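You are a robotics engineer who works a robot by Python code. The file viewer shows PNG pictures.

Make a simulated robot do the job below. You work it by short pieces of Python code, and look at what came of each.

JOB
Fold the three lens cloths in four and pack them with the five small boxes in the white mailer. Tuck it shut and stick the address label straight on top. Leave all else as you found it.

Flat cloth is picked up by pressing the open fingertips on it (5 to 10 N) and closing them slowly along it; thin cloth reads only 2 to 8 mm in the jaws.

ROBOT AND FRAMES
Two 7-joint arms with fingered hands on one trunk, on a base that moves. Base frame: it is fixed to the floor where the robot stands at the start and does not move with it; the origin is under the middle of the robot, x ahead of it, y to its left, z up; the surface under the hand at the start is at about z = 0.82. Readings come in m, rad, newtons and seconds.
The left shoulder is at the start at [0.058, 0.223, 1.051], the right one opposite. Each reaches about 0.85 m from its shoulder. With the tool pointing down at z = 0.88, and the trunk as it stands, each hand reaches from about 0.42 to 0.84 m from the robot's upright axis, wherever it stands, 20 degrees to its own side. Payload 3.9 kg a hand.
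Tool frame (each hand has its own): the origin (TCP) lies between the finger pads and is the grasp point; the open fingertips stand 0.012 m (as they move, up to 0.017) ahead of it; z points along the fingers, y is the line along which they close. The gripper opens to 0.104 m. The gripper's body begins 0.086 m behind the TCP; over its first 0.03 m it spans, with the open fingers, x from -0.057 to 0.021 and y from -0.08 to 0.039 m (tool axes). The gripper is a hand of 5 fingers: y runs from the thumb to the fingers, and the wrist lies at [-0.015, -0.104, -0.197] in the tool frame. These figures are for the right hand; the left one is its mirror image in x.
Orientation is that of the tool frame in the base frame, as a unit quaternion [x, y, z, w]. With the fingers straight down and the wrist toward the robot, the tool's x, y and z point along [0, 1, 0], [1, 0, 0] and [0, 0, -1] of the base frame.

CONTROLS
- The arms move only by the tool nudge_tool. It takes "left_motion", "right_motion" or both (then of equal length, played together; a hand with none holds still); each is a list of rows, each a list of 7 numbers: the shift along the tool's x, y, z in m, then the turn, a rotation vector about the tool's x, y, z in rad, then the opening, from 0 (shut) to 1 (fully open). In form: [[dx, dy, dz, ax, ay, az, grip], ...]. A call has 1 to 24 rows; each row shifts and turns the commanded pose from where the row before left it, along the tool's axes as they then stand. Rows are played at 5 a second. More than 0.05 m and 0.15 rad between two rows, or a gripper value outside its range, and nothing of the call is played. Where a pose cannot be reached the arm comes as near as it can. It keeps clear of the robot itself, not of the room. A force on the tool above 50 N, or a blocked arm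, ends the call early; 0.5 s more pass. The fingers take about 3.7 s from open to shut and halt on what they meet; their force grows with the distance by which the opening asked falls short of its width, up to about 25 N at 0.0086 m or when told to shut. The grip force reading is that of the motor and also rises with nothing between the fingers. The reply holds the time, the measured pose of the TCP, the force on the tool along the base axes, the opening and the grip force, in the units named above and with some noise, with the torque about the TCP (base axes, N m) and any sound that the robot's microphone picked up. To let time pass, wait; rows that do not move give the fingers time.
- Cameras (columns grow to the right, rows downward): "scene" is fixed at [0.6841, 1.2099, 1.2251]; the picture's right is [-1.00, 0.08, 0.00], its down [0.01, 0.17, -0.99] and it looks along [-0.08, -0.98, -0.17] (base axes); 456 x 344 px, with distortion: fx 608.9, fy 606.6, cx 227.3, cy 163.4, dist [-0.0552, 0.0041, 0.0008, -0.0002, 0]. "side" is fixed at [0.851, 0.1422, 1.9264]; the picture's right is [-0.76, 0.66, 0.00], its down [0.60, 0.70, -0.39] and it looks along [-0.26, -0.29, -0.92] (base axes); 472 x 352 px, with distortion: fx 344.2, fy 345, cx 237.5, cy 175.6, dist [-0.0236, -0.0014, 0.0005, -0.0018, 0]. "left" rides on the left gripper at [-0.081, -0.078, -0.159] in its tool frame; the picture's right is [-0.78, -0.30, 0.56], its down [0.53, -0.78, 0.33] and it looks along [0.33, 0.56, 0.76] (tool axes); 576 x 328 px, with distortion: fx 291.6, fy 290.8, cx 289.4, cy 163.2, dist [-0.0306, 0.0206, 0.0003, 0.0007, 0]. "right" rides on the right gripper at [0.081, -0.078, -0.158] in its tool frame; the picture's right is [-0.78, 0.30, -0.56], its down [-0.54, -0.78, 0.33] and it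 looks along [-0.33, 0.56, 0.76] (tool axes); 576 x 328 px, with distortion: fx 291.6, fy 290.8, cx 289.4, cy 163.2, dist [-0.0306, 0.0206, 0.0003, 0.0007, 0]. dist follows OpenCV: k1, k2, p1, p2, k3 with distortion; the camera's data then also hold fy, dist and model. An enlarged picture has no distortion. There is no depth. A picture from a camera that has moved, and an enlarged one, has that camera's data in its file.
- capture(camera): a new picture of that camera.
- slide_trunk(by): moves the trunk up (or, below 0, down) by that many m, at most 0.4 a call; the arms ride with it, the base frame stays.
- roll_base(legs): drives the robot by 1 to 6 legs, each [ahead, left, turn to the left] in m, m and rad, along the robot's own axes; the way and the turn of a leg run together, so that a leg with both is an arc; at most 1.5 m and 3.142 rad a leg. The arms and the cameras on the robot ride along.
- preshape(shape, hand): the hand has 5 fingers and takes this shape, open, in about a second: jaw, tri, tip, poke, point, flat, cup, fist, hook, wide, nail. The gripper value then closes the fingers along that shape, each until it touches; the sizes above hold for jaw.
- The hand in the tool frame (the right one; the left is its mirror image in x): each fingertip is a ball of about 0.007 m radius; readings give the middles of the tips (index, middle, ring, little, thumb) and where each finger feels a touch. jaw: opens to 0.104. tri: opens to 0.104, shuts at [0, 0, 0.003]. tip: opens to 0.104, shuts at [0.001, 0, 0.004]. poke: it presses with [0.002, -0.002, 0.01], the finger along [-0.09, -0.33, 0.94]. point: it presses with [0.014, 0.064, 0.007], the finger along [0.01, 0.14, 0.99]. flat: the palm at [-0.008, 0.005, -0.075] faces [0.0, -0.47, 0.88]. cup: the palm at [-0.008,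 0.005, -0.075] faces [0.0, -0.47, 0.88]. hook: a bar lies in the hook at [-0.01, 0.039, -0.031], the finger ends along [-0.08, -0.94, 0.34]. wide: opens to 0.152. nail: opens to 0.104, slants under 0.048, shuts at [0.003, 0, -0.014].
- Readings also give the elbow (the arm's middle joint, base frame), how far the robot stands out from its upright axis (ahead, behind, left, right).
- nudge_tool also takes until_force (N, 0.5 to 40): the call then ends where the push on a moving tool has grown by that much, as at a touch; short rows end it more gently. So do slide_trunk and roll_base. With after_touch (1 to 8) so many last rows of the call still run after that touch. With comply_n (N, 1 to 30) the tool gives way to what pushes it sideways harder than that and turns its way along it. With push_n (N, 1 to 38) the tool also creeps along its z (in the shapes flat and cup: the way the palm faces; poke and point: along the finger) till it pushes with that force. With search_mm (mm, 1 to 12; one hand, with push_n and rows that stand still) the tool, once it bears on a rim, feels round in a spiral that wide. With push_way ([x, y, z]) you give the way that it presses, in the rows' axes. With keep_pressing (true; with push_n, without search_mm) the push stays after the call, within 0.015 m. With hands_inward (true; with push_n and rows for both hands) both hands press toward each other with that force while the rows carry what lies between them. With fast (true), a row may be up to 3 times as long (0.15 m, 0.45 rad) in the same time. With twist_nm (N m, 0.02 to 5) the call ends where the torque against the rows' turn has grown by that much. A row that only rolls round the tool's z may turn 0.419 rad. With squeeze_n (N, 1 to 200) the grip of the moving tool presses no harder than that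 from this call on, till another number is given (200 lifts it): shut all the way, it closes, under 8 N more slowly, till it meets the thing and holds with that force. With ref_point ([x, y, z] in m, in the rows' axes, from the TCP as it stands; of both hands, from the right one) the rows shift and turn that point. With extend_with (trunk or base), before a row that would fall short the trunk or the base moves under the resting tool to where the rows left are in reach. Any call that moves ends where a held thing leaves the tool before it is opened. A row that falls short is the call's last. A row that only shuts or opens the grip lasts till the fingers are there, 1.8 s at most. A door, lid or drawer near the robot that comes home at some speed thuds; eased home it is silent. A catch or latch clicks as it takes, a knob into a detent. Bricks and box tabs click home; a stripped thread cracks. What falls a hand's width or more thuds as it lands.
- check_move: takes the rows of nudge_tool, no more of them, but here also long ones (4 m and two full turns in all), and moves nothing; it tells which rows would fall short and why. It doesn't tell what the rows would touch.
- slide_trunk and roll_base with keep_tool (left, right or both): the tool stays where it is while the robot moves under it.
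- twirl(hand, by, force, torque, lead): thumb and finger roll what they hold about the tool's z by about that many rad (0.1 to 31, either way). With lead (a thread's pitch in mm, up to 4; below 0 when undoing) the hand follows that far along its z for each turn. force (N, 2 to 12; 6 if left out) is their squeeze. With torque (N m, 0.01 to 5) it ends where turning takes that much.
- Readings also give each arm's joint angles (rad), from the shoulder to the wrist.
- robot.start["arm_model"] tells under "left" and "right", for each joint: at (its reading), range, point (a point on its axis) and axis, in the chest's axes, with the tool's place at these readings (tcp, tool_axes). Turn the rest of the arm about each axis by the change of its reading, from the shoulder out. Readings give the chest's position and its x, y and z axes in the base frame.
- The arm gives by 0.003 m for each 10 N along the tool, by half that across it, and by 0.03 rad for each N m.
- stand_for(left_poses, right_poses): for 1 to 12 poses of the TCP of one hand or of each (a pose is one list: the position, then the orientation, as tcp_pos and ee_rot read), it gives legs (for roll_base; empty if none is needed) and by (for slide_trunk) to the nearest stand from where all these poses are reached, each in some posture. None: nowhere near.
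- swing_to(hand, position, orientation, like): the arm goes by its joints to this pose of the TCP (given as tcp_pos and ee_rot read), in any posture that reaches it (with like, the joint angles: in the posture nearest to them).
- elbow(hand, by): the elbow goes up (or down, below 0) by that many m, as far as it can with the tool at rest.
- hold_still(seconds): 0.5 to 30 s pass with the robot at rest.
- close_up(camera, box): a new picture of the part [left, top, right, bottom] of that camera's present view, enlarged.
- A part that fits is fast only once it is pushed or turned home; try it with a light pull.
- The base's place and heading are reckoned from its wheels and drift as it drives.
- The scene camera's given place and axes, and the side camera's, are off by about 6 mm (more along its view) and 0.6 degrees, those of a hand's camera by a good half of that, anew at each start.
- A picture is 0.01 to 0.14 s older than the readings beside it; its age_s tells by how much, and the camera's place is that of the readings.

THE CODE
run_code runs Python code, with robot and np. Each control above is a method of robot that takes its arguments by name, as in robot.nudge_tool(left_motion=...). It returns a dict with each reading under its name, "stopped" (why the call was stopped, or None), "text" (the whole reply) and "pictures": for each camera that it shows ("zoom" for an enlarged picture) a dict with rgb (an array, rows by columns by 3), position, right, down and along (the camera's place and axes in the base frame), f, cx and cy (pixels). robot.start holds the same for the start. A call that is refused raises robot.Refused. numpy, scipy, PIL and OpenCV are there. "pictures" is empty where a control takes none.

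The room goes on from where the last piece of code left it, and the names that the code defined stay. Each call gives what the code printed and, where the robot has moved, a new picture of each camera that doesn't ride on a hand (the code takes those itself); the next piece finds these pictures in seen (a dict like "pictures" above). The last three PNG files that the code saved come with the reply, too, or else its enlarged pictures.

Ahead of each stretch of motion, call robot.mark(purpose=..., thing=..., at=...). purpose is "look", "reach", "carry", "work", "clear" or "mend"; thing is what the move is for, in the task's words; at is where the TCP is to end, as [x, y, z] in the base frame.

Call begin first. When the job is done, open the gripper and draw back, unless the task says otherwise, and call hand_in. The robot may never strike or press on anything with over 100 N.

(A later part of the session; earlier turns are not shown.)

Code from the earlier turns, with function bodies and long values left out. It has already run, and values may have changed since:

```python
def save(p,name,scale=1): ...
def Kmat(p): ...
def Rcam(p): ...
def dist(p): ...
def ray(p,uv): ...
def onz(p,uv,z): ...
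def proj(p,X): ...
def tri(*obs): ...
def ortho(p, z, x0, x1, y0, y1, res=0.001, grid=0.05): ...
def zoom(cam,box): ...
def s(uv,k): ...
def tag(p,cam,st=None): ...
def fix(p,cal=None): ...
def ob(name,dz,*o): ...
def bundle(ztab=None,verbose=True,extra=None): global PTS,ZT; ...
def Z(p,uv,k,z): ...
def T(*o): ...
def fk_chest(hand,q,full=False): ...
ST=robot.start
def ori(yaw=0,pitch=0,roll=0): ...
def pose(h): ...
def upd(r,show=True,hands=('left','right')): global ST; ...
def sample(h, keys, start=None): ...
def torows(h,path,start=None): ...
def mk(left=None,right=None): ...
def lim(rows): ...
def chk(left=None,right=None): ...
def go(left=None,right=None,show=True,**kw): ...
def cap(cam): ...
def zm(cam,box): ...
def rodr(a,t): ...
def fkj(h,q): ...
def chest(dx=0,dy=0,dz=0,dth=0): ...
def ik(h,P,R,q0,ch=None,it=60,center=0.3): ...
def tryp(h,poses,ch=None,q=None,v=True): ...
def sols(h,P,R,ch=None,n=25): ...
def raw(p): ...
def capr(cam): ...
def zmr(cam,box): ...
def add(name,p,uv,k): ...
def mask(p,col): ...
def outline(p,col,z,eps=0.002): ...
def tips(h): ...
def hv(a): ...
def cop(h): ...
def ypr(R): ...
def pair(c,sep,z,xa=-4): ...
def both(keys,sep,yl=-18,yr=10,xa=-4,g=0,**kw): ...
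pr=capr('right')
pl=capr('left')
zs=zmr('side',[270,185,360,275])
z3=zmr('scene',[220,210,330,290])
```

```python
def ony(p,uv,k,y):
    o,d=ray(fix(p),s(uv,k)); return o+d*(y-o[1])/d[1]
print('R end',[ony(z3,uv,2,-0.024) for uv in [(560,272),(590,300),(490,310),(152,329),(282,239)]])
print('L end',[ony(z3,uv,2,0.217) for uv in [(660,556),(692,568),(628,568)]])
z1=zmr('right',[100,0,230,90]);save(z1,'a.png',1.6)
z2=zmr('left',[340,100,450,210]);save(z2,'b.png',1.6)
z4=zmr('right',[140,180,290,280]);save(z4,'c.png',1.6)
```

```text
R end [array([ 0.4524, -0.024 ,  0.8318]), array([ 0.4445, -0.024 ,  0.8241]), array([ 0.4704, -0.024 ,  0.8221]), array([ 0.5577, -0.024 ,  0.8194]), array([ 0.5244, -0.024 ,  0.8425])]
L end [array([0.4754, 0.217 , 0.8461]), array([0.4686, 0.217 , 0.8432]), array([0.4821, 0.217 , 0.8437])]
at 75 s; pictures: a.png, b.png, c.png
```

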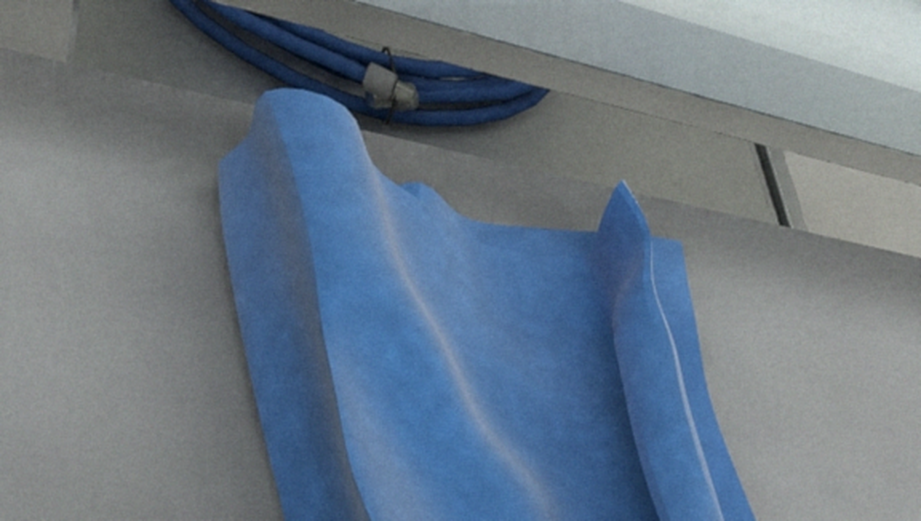

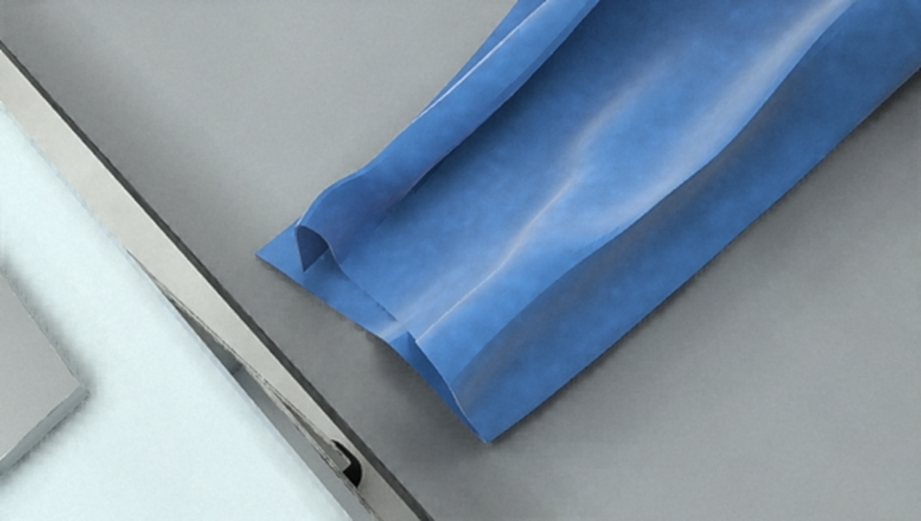

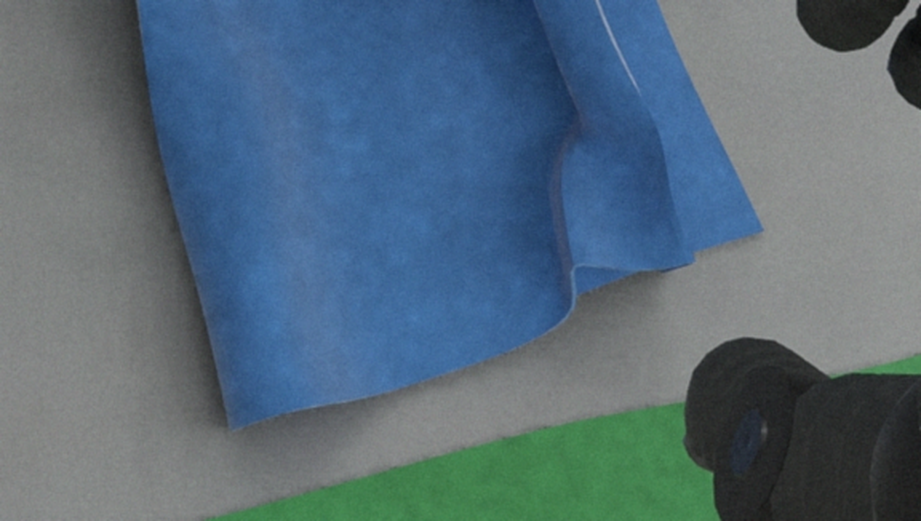

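```python
robot.mark(purpose='mend',thing='blue lens cloth, take the fold at its middle',at=[0.453,0.0,0.833])
RL,RR=ori(-16,3),ori(12,3)
go(left=[(6,[0.472,0.197,0.88],RL,.3),(4,[0.476,0.193,0.836],None,.3)],right=[(6,[0.455,-0.002,0.872],RR,.27),(4,[0.453,0.0,0.8332],None,.27)],show=False)
go(left=[(7,None,None,0),(3,None,None,0)],right=[(7,None,None,0),(3,None,None,0)],squeeze_n=14)
for h in('left','right'): print(tips(h))
z1=zmr('left',[230,150,370,290]);z2=zmr('right',[206,150,346,290]);save(np.hstack([z1['rgb'][:,100:480],z2['rgb'][:,100:480]]),'a.png',1.6)
pr=capr('right');pl=capr('left');save(np.vstack([pr['rgb'],pl['rgb']]),'b.png',1.7)
```

```text
t 80.4 stopped: None
  > left joints allow a turn about the tool's z of: [3.316, -2.094]
  > right joints allow a turn about the tool's z of: [1.396, -1.047]
   left [0.4754 0.1935 0.8353] F [-0.1, -0.1, 0.5] w 0.0076 gf 14.3
   right [ 0.4542 -0.0002  0.8326] F [0.1, -0.1, 0.1] w 0.0057 gf 13.8
[[0.4847 0.1847 0.833 ]
 [0.4882 0.2032 0.8331]
 [0.4886 0.2191 0.8356]
 [0.4948 0.2323 0.8482]
 [0.4714 0.1951 0.8353]]
[[ 0.4621  0.0072  0.8297]
 [ 0.4634 -0.0091  0.831 ]
 [ 0.4655 -0.0262  0.833 ]
 [ 0.4694 -0.0413  0.8455]
 [ 0.4508 -0.0004  0.8326]]
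at 80 s; pictures: scene, side, a.png, b.png
```

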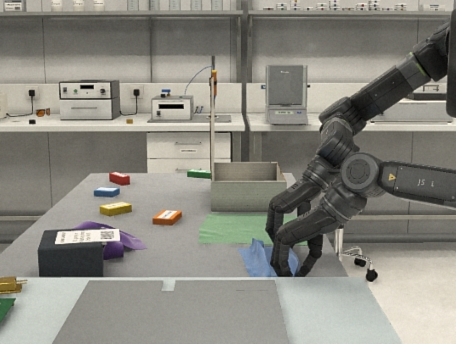

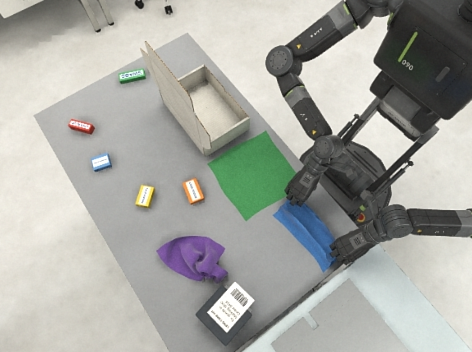

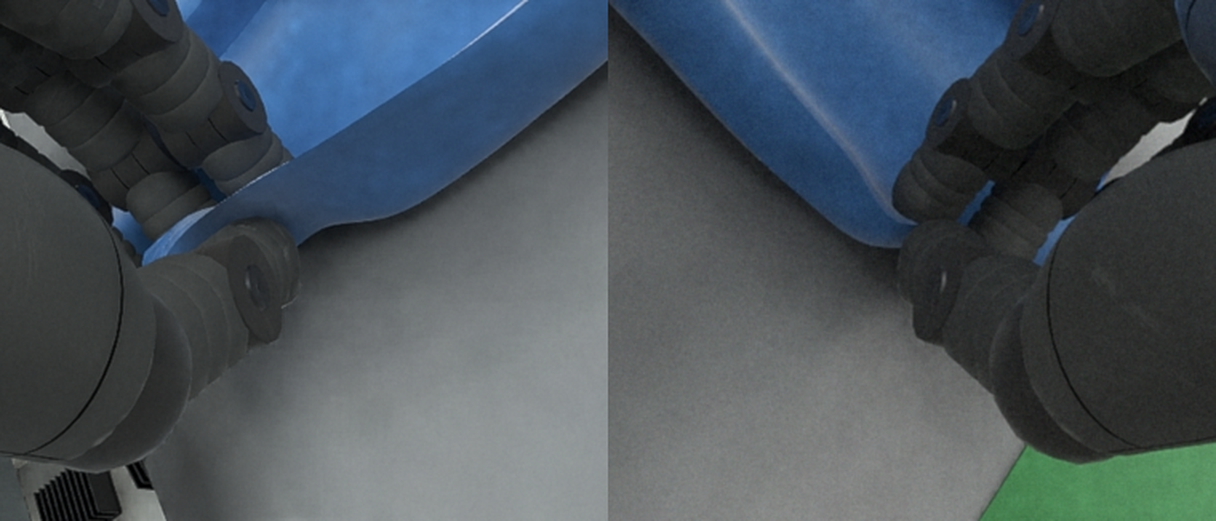

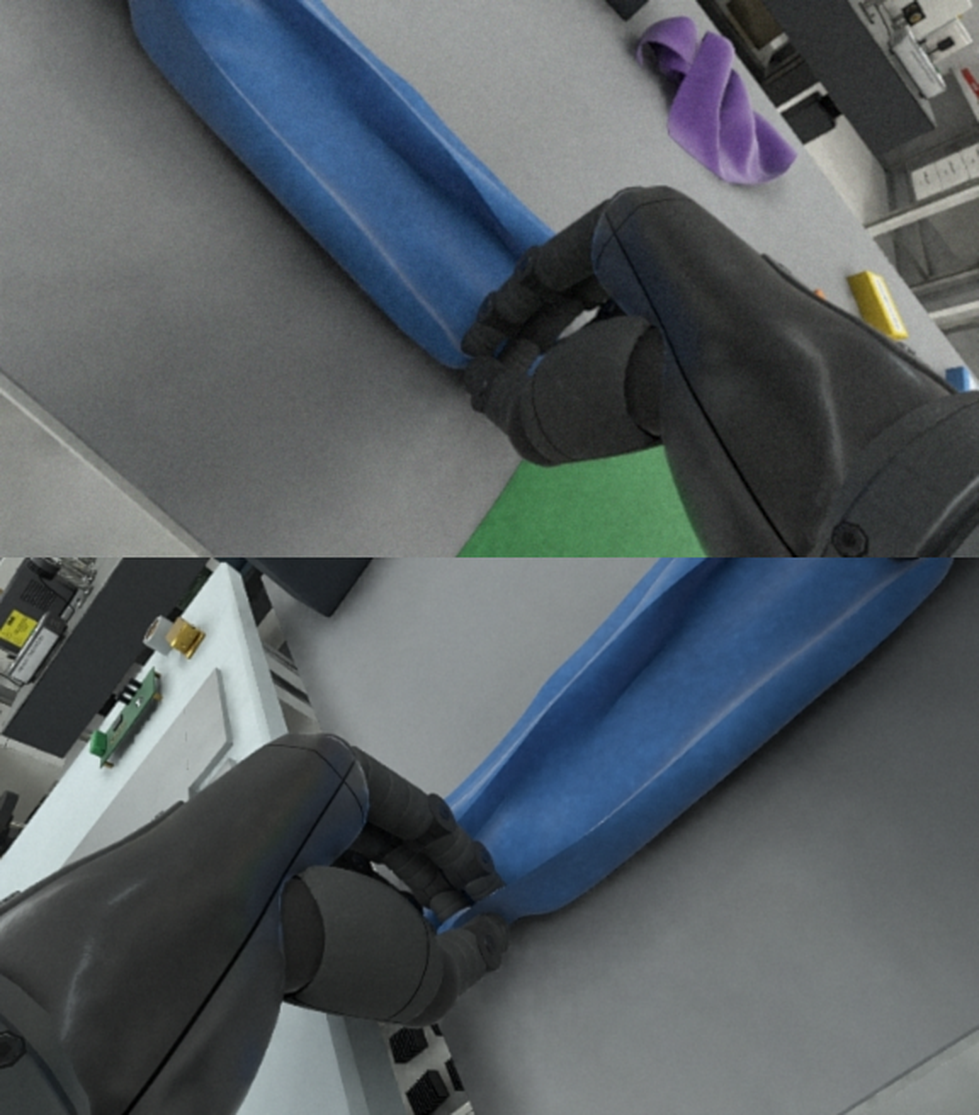

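```python
robot.mark(purpose='work',thing='blue lens cloth, let the halves hang even',at=[0.55,0.0,0.96])
both([(3,(0.478,0.0965),0.875,6),(5,(0.553,0.096),0.962,12)],0.196,yl=-18,yr=10,xa=-4)
pr=capr('right');pl=capr('left');save(np.vstack([pr['rgb'],pl['rgb']]),'a.png',1.7)
zs=zmr('side',[260,180,350,280]);save(zs,'b.png',2)
z3=zmr('scene',[190,180,320,290]);save(z3,'c.png',2.2)
```

```text
t 82.5 stopped: None
  > left joints allow a turn about the tool's z of: [3.142, -2.269]
  > right joints allow a turn about the tool's z of: [2.443, -2.618]
   left [0.5603 0.1938 0.9617] F [-0.3, -0.1, -0.2] w 0.0076 gf 14.1
   right [ 0.5466 -0.0022  0.962 ] F [0.1, -0.2, 0.0] w 0.0057 gf 14.3
at 84 s; pictures: scene, side, a.png, b.png, c.png
```

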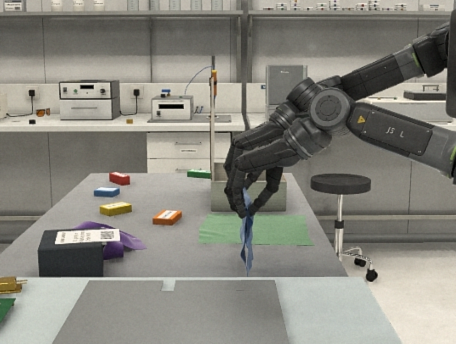

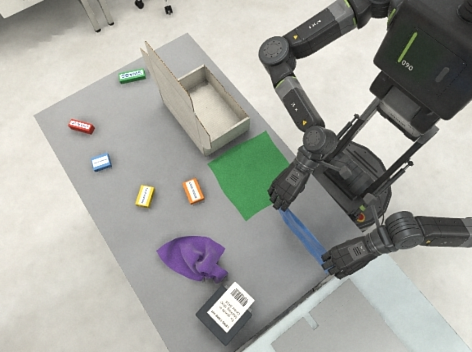

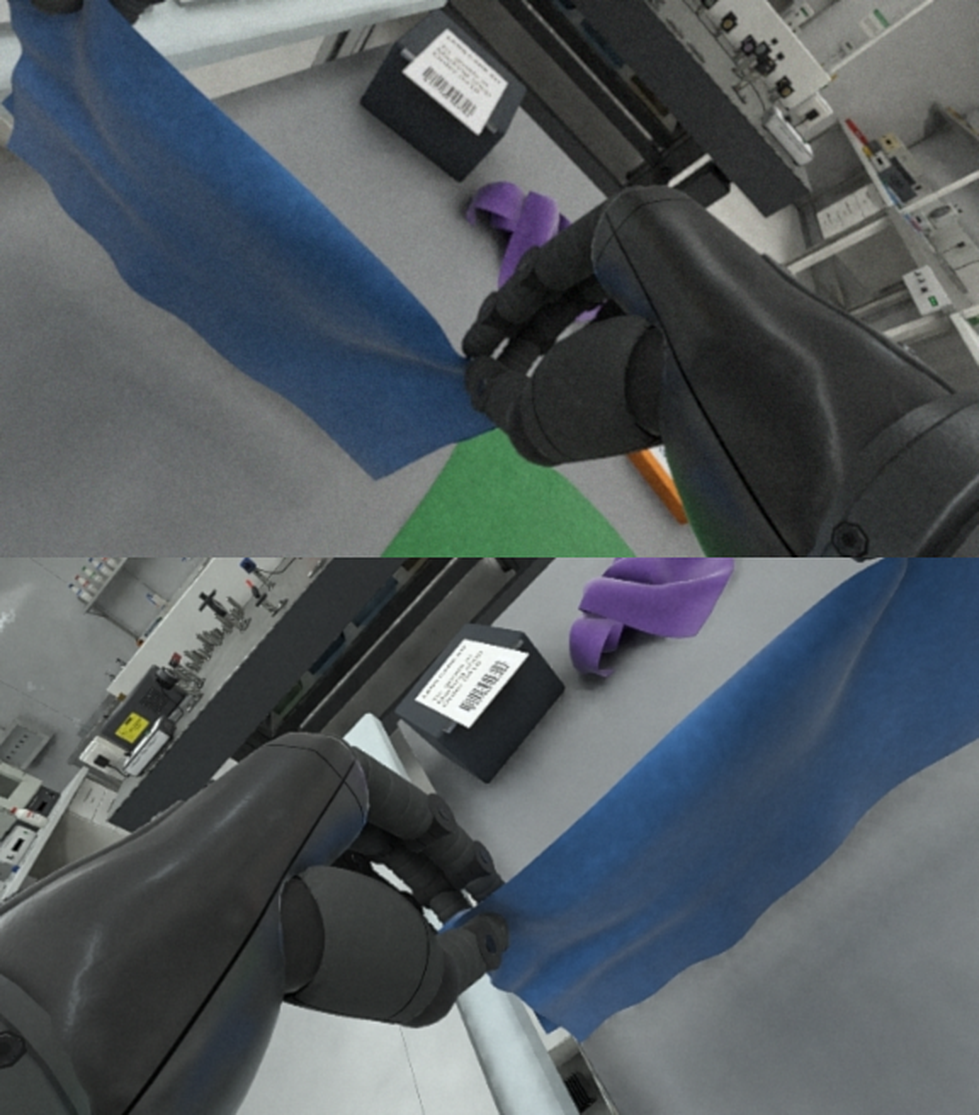

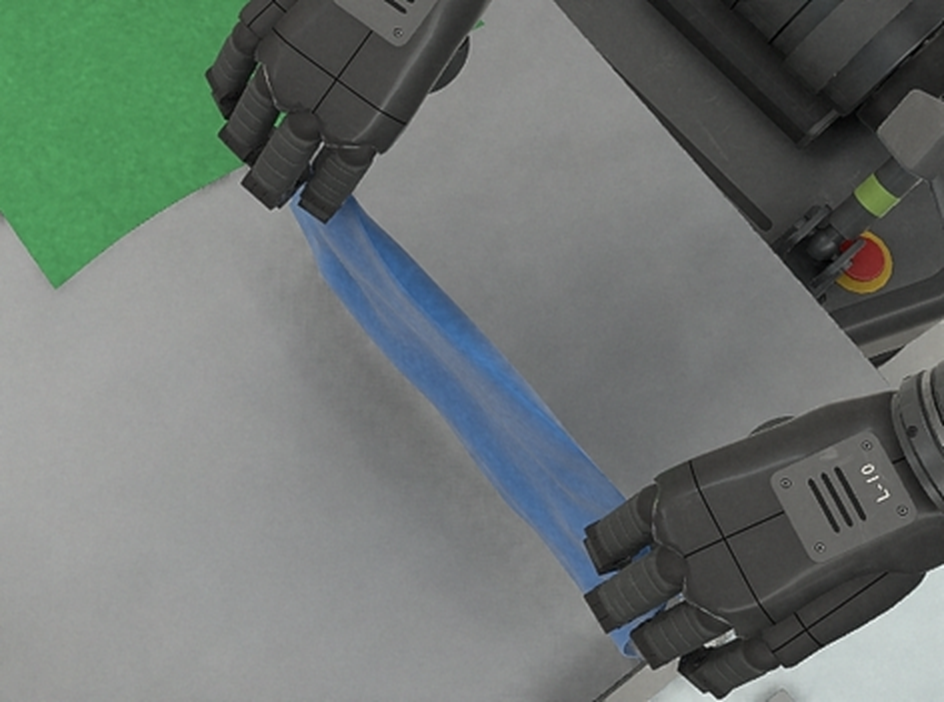

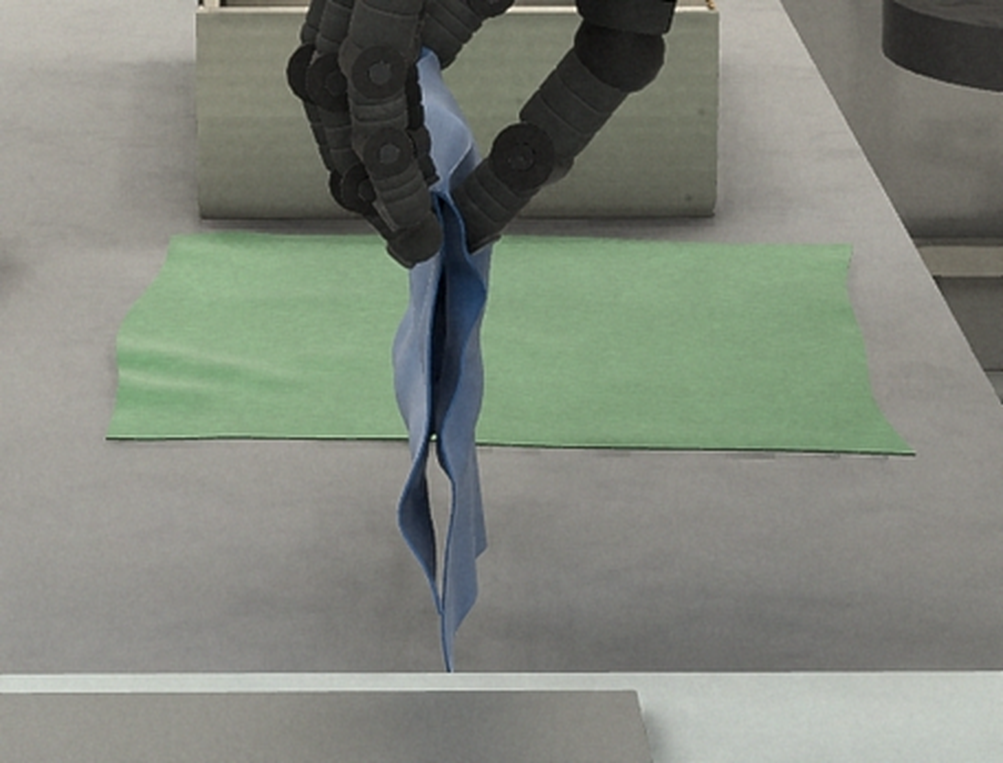

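```python
robot.mark(purpose='work',thing='blue lens cloth, lay it down in half',at=[0.425,0.0,0.838])
both([(2,(0.543,0.0965),0.935,14),(5,(0.482,0.099),0.878,22),(5,(0.428,0.101),0.838,30)],0.197,yl=-18,yr=10,xa=-3,show=False)
robot.mark(purpose='clear',thing='blue lens cloth',at=[0.45,-0.01,0.92])
go(left=[(3,[0.427,0.201,0.846],ori(-18,28),.25),(3,[0.408,0.207,0.878],ori(-18,22),.35),(6,[0.40,0.33,0.98],ori(-18,15),.35)],
   right=[(3,[0.417,0.001,0.846],ori(10,28),.25),(3,[0.402,-0.002,0.878],ori(14,22),.35),(6,[0.45,-0.02,0.925],ori(55,8),.4)])
pr=capr('right');save(pr,'a.png',1.7)
zs=zmr('side',[270,185,360,275]);save(ortho(fix(zs),0.825,0.38,0.60,-0.06,0.26,res=0.0003,grid=0.02),'b.png')
z3=zmr('scene',[220,210,330,290]);save(z3,'c.png',2)
```

```text
t 90.3 stopped: None
  > left joints allow a turn about the tool's z of: [5.411, -2.269]
  > right joints allow a turn about the tool's z of: [2.618, -0.175]
   left [0.4002 0.3298 0.9794] F [0.1, -0.1, 0.0] w 0.0356 gf 0.0
   right [ 0.4505 -0.0193  0.9255] F [-0.2, 0.0, 0.2] w 0.0409 gf 0.0
at 90 s; pictures: scene, side, a.png, b.png, c.png
```

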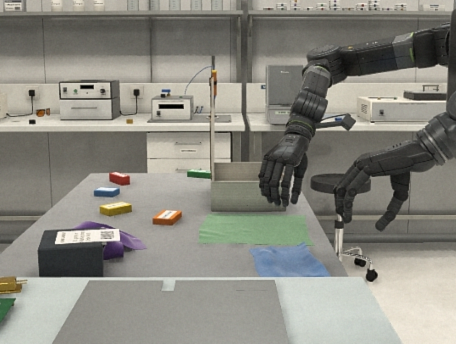

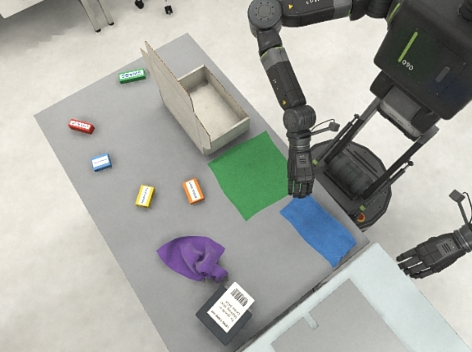

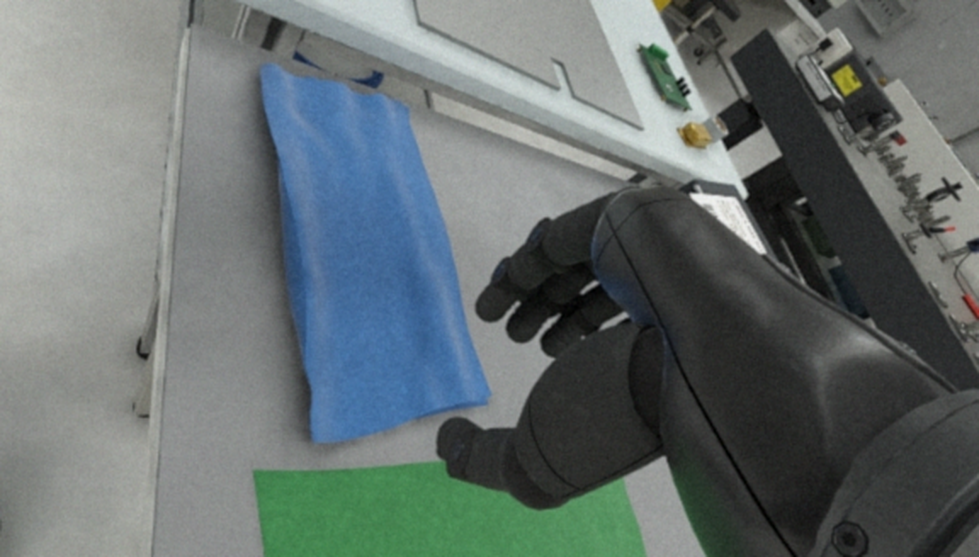

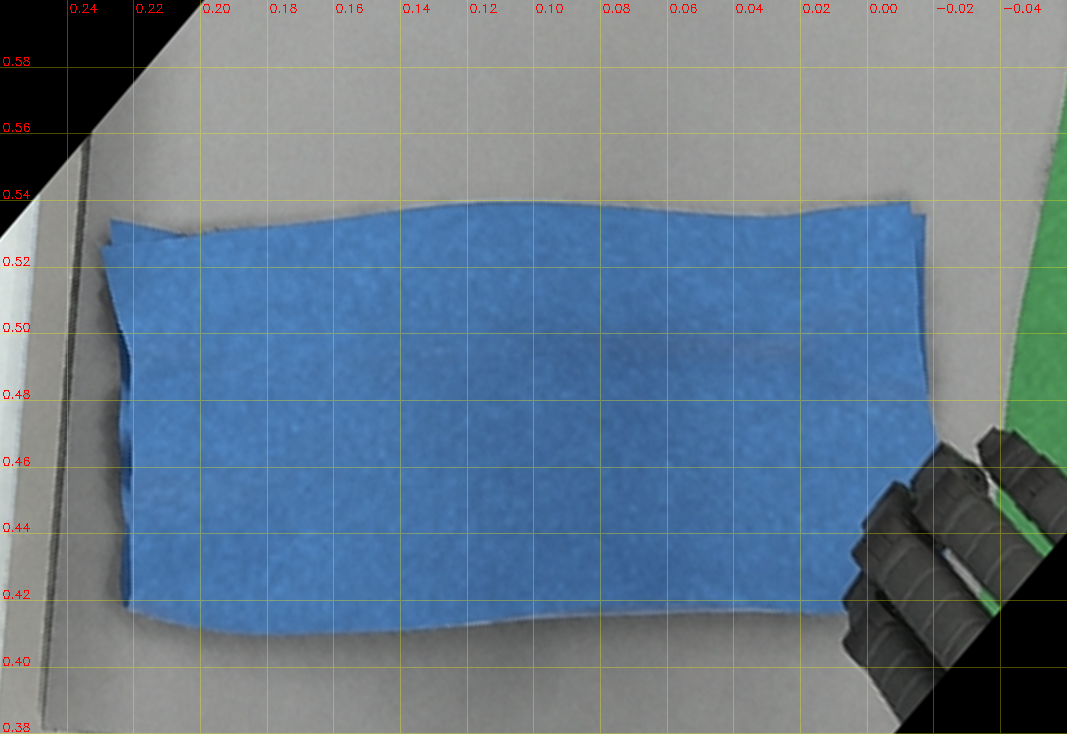

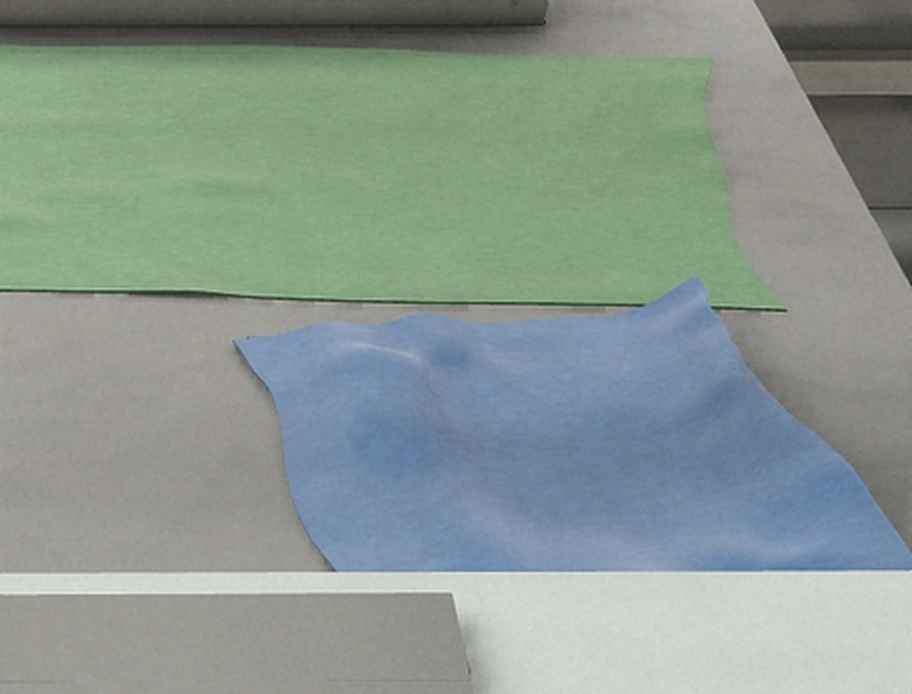

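```python
print(ST['right_joint angles'],ST['right_elbow'],ST['left_joint angles'])
print(outline(zs,'blue',0.825))
for P,R in [([0.470,0.104,0.833],ori(88)),([0.470,0.104,0.833],ori(70))]:
    for q,m,el in sols('right',P,R,n=12): print('   ',np.round(q,2),'m %.2f'%m,np.round(el,2))
chk(right=[(1,[0.470,0.09,0.88],ori(88,0.7),.4),(1,[0.470,0.104,0.833],None,.4),(1,[0.47,0.1,0.97],None,0),(1,[0.44,-0.2,1.04],ori(35),0),(1,[0.41,-0.52,1.04],ori(-4.7),0),(1,[0.42,-0.53,0.94],None,0),(1,[0.52,-0.54,0.845],ori(-4.7,10),0)])
```

```text
[1.391, 0.644, -1.808, 1.847, 0.922, -0.555, 0.557] [0.279, -0.404, 1.198] [-0.127, 1.63, -0.314, 2.213, 0.564, -0.417, 0.972]
[[ 0.4656 -0.0218]
 [ 0.4863 -0.0179]
 [ 0.5356 -0.0174]
 [ 0.5398 -0.0116]
 [ 0.535   0.0375]
 [ 0.5397  0.0975]
 [ 0.5386  0.1291]
 [ 0.5293  0.2043]
 [ 0.5339  0.2264]
 [ 0.5249  0.23  ]
 [ 0.4896  0.2236]
 [ 0.4207  0.2236]
 [ 0.4132  0.2092]
 [ 0.4095  0.1666]
 [ 0.4163  0.0849]
 [ 0.416   0.0074]
 [ 0.4272  0.0014]
 [ 0.4345  0.0037]
 [ 0.4437  0.0006]
 [ 0.4543 -0.0085]
 [ 0.453  -0.0135]]
    [ 1.29  0.08 -1.88  1.05 -1.16  0.63  2.31] m 0.48 [ 0.32 -0.23  1.16]
    [ 0.93  0.06 -1.17  1.05 -1.85  1.02  2.35] m 0.46 [ 0.28 -0.22  1.06]
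    [ 1.04  0.16 -1.46  1.23  1.18 -0.78 -0.2 ] m 0.56 [ 0.29 -0.25  1.09]
    [ 0.71  0.02 -0.88  1.23 -2.33  1.1   2.69] m 0.32 [ 0.23 -0.21  1.01]
  rows right 7 max step 0.321 turn 0.925
every row is in reach
right fingertips at the last pose, as now bent (base frame): [[0.545, -0.537, 0.846], [0.544, -0.554, 0.846], [0.542, -0.571, 0.85], [0.54, -0.586, 0.862], [0.49, -0.538, 0.837]]
at 90 s; pictures: scene, side
```

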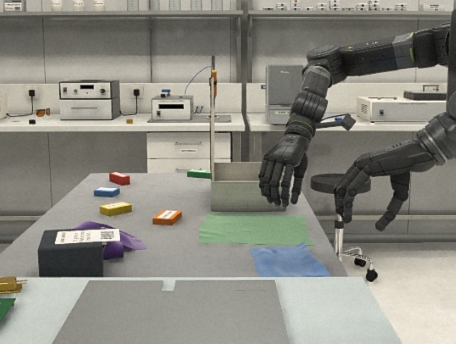

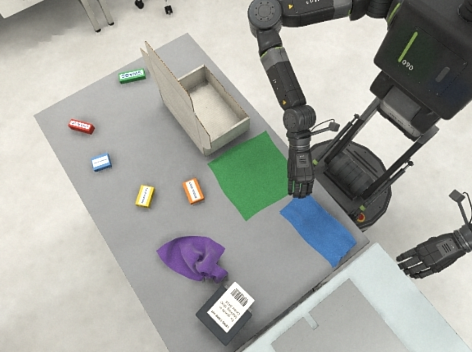

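```python
robot.mark(purpose='reach',thing='blue lens cloth, middle for the second fold',at=[0.471,0.1025,0.833])
go(right=[(7,[0.471,0.095,0.87],ori(91,0.7),.4),(3,[0.471,0.1025,0.8365],None,.4)],show=False)
go(right=[(4,None,None,.4)],push_n=9)
print(ypr(pose('right')[1]),tips('right'),cop('right'),ST['right_joint angles'])
```

```text
t 94.3 stopped: None
  > right joints allow a turn about the tool's z of: [0.175, -0.524]
   right [0.4715 0.1027 0.8326] F [-0.2, -1.5, 9.5] w 0.0421 gf 0.1
   off target right [-0.0001  0.0008 -0.0038] 0.005
[90.8   0.46 -0.  ] [[0.4655 0.1307 0.8288]
 [0.4815 0.1304 0.8284]
 [0.4998 0.1306 0.8331]
 [0.5147 0.1334 0.8446]
 [0.4726 0.0741 0.8295]] [ 0.0032 -0.0213  0.0118] [1.211, 0.089, -1.717, 1.018, 1.873, -0.74, -0.895]
at 94 s; pictures: scene, side
```

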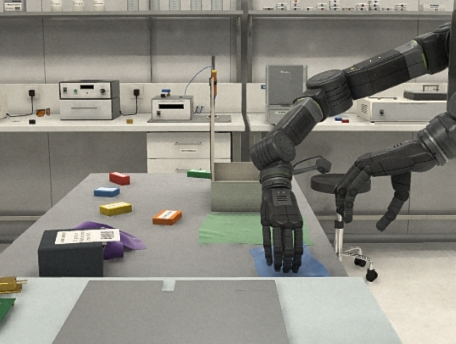

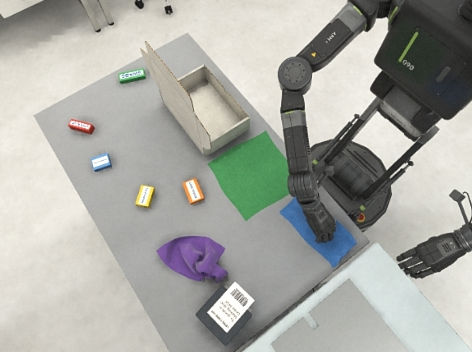

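```python
robot.mark(purpose='work',thing='blue lens cloth, second fold',at=[0.471,0.1025,0.833])
go(right=[(1,None,ori(90.8,0.2),.38),(6,None,ori(90.8,1.0),.12)],push_n=9,squeeze_n=14)
print(ypr(pose('right')[1]),tips('right'),cop('right'))
pr=capr('right');save(pr,'a.png',1.7)
z3=zmr('scene',[220,210,330,290]);save(z3,'c.png',2)
```

```text
t 96.3 stopped: None
  > right joints allow a turn about the tool's z of: [0.175, -0.524]
   right [0.4714 0.1043 0.8308] F [0.1, 0.3, 8.9] w 0.013 gf 8.5
   off target right [-0.0001  0.0016 -0.0018] 0.008
[90.57  1.37 -0.12] [[0.4654 0.114  0.8288]
 [0.4822 0.1154 0.8291]
 [0.4994 0.1142 0.8317]
 [0.5145 0.1166 0.8427]
 [0.4703 0.1006 0.8314]] [0.0056 0.014  0.0123]
at 96 s; pictures: scene, side, a.png, c.png
```

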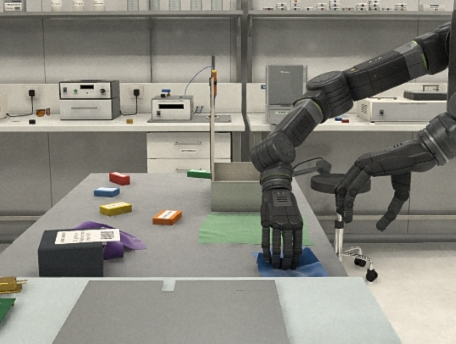

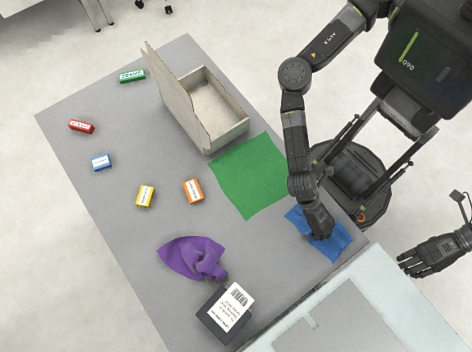

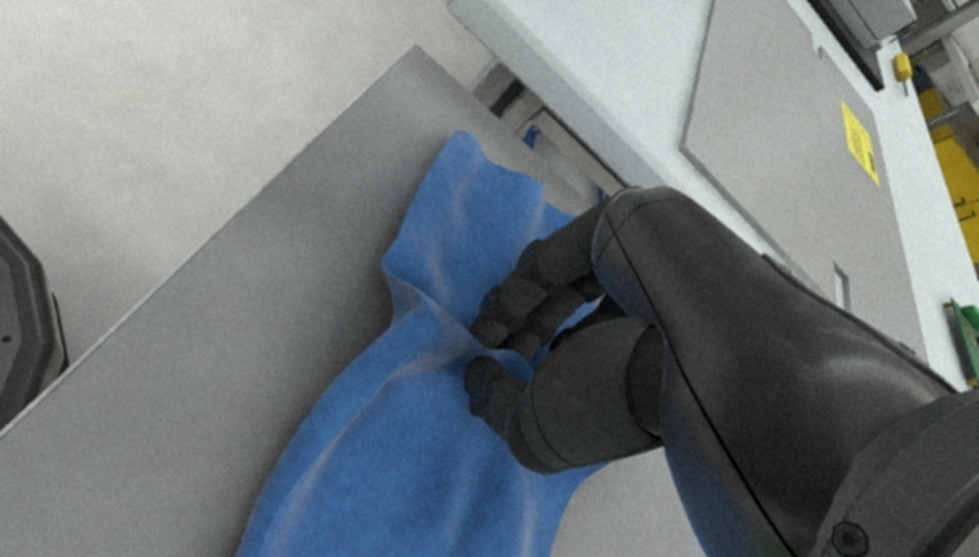

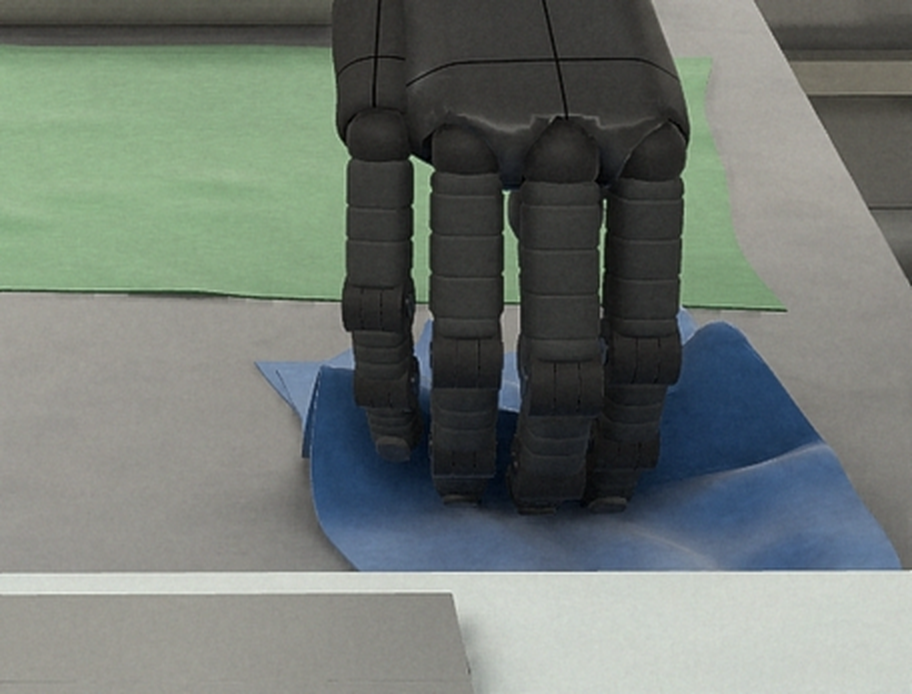

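```python
go(right=[(2,None,ori(90.6,2.5),0),(2,None,None,0)],push_n=6,squeeze_n=14)
p,_=pose('right')
go(right=[(3,p+[0,0,0.03],ori(90,2),0),(6,[0.473,0.09,0.975],ori(85,0),0)])
pr=capr('right');save(pr,'a.png',1.7)
z3=zmr('scene',[210,170,350,290]);save(z3,'b.png',2)
zs=zmr('side',[270,185,360,275]);save(zs,'c.png',2)
```

```text
t 97.3 stopped: None
  > right joints allow a turn about the tool's z of: [0.175, -0.524]
   right [0.4714 0.104  0.8314] F [1.2, 1.0, 7.3] w 0.0076 gf 13.8
t 99.6 stopped: None
  > right joints allow a turn about the tool's z of: [2.793, -1.047]
   right [0.4724 0.0892 0.9708] F [0.2, -0.3, -0.2] w 0.0029 gf 14.0
   off target right [-0.0006 -0.0008 -0.0042] 0.007
at 100 s; pictures: scene, side, a.png, b.png, c.png
```

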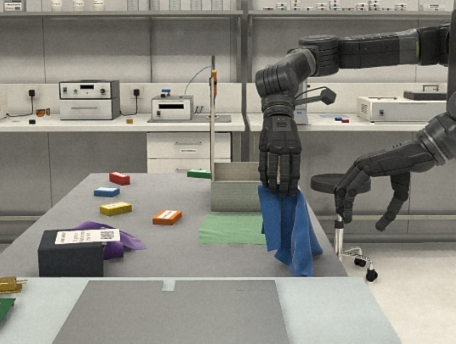

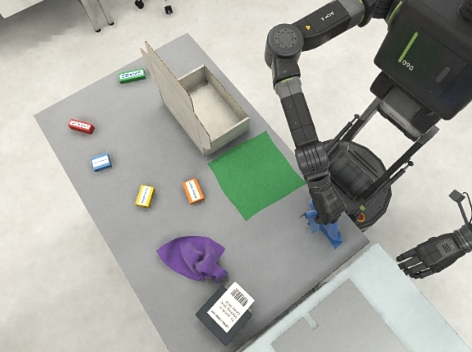

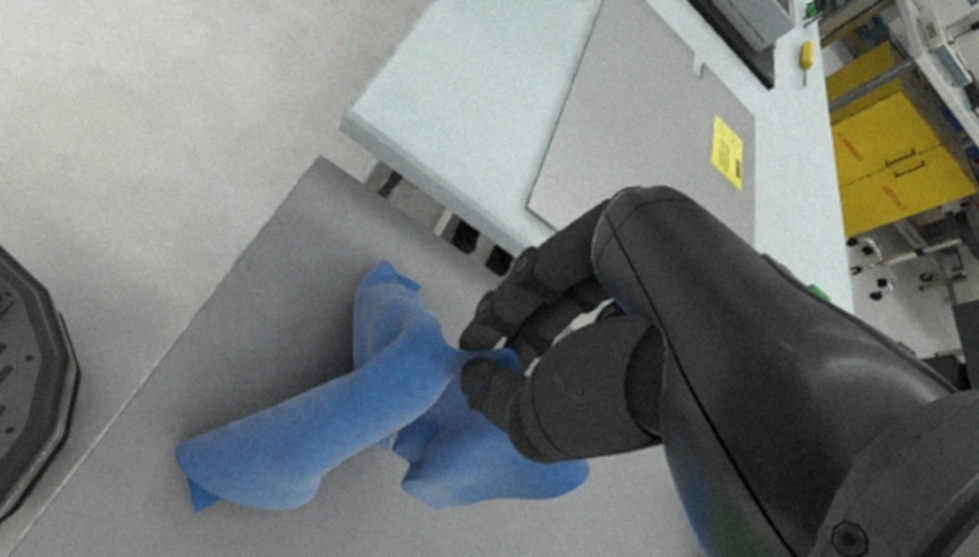

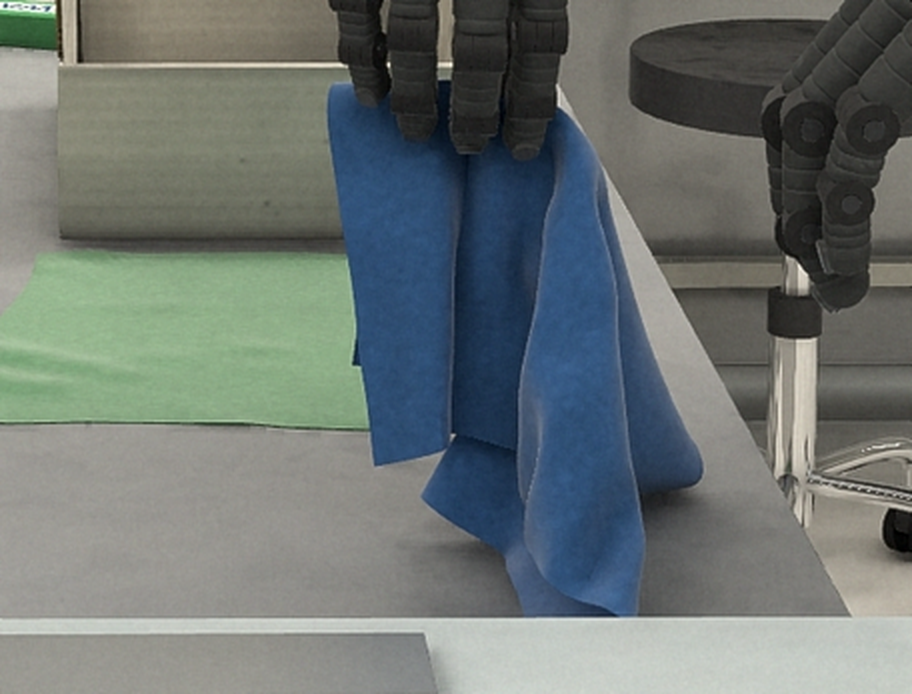

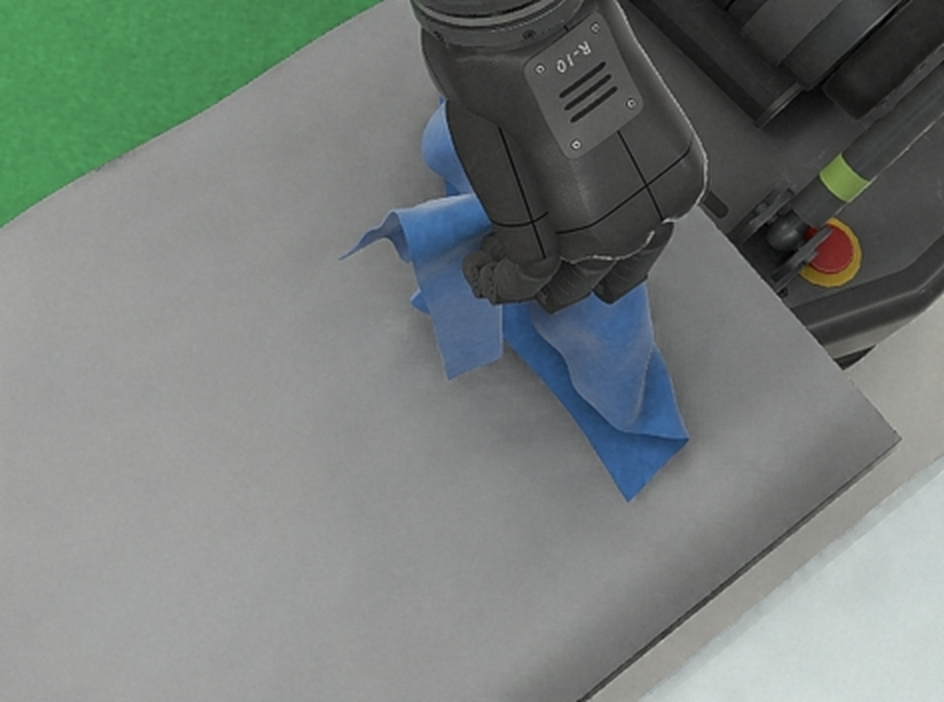

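```python
zs=zmr('side',[295,200,350,252]);save(zs,'a.png',2.2)
z3=zmr('scene',[245,215,335,285]);save(z3,'b.png',2.2)
z1=zmr('right',[90,140,360,328]);save(z1,'c.png',1.8)
print(ST['left_joint angles'],ST['right_joint angles'])
```

```text
[-0.127, 1.628, -0.312, 2.217, 0.564, -0.424, 0.97] [1.494, 0.229, -1.716, 1.354, 1.819, -0.805, -0.492]
at 100 s; pictures: a.png, b.png, c.png
```

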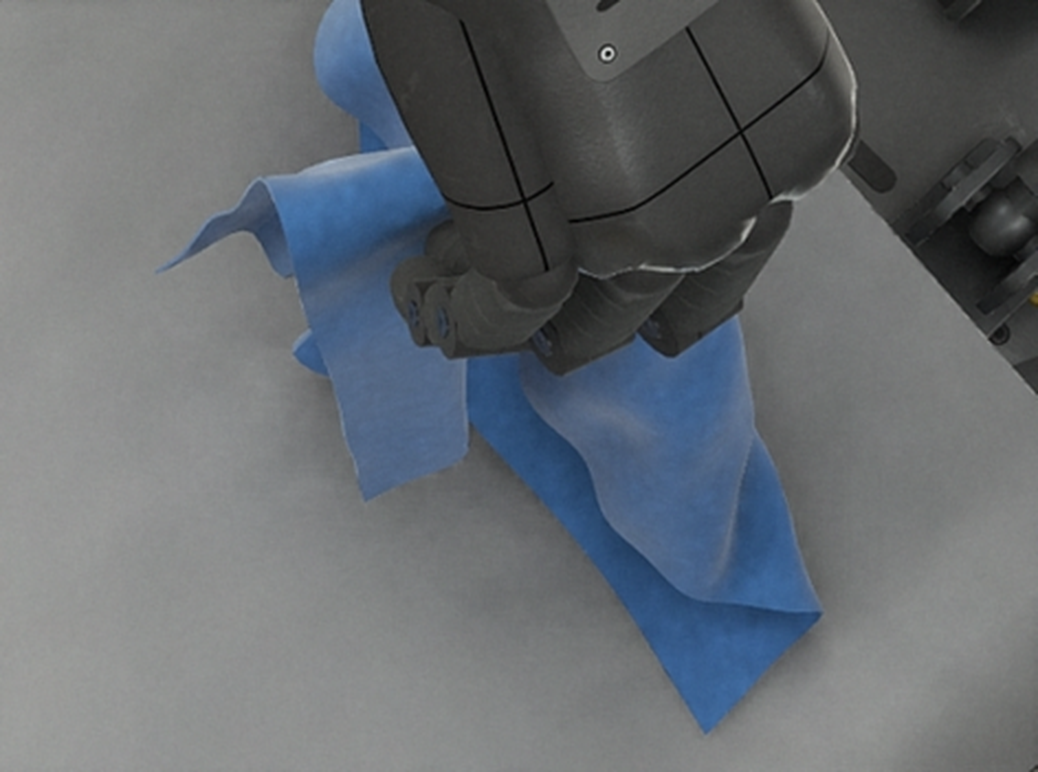

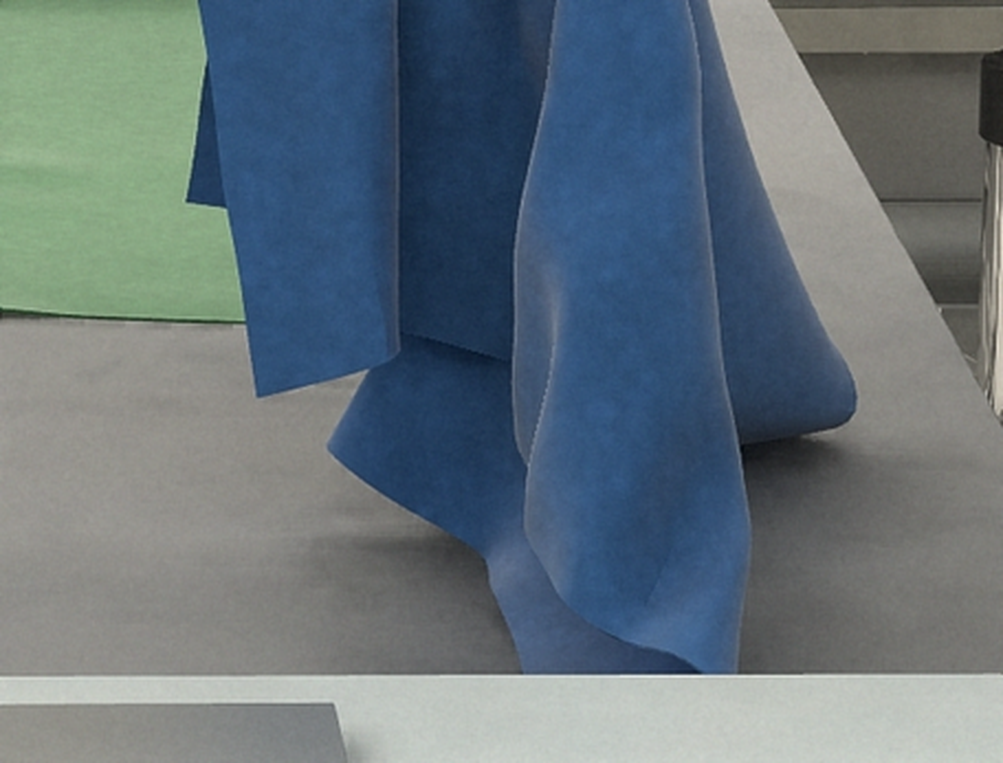

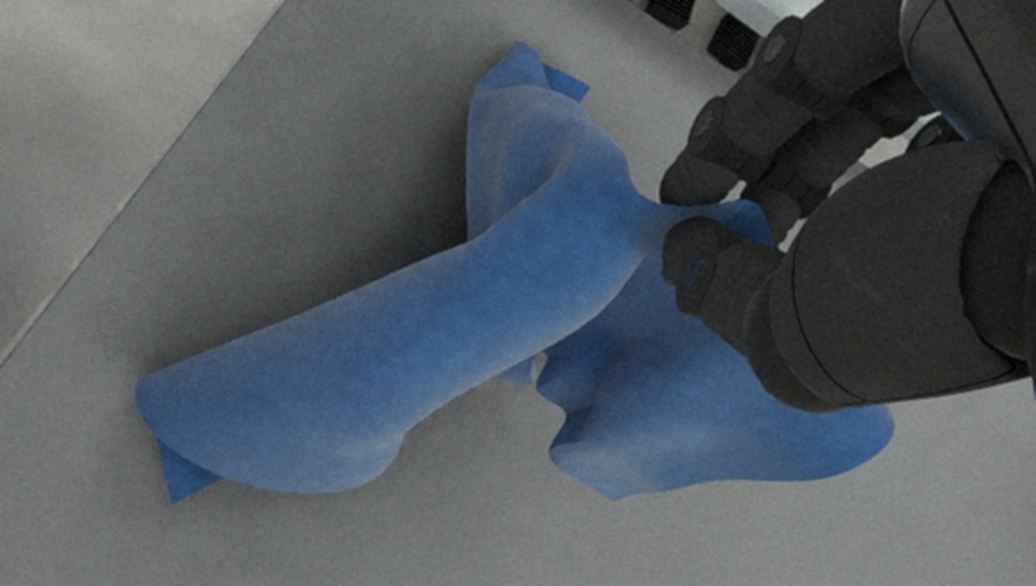

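```python
BL=Z(zs,(708,735),2.2,0.821);e1=Z(zs,(800,640),2.2,0.822);e2=Z(zs,(610,590),2.2,0.821)
print(BL,e1,e2,'BR',Z(z1,(172,503),1.8,0.821),'fold',Z(zs,(700,602),2.2,0.83))
b=(e1-BL)/np.linalg.norm(e1-BL)+(e2-BL)/np.linalg.norm(e2-BL);b[2]=0;b/=np.linalg.norm(b);print(b,np.degrees(np.arctan2(b[1],b[0])))
r=chk(left=[(1,[0.47,0.2,0.9],ori(-45),.35),(1,[0.485,0.16,0.833],None,.35)],right=[(1,[0.47,0.03,0.975],ori(70),0),(1,None,None,0)])
print(tryp('left',[([0.485,0.16,0.833],ori(-45))]))
```

```text
[0.4853 0.1923 0.821 ] [0.4553 0.1912 0.822 ] [0.4785 0.1566 0.821 ] BR [0.413  0.0154 0.821 ] fold [0.4686 0.171  0.83  ]
[-0.7581 -0.6521  0.    ] -139.30036392986483
  rows left 2 max step 0.167 turn 0.542
  rows right 2 max step 0.059 turn 0.265
every row is in reach
left fingertips at the last pose, as now bent (base frame): [[0.497, 0.138, 0.828], [0.509, 0.15, 0.829], [0.522, 0.162, 0.833], [0.534, 0.171, 0.845], [0.466, 0.179, 0.83]]
right fingertips at the last pose, as now bent (base frame): [[0.467, 0.04, 0.971], [0.482, 0.032, 0.972], [0.497, 0.023, 0.975], [0.512, 0.02, 0.987], [0.468, 0.027, 0.974]]
left [0.485 0.16  0.833] err 0.000 marg 0.91 [ 0.61  0.68 -0.86  1.61  0.97 -0.94 -0.16] elbow [0.17 0.42 1.04]
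(np.float64(0.0), np.float64(0.91))
at 100 s; pictures: scene, side
```

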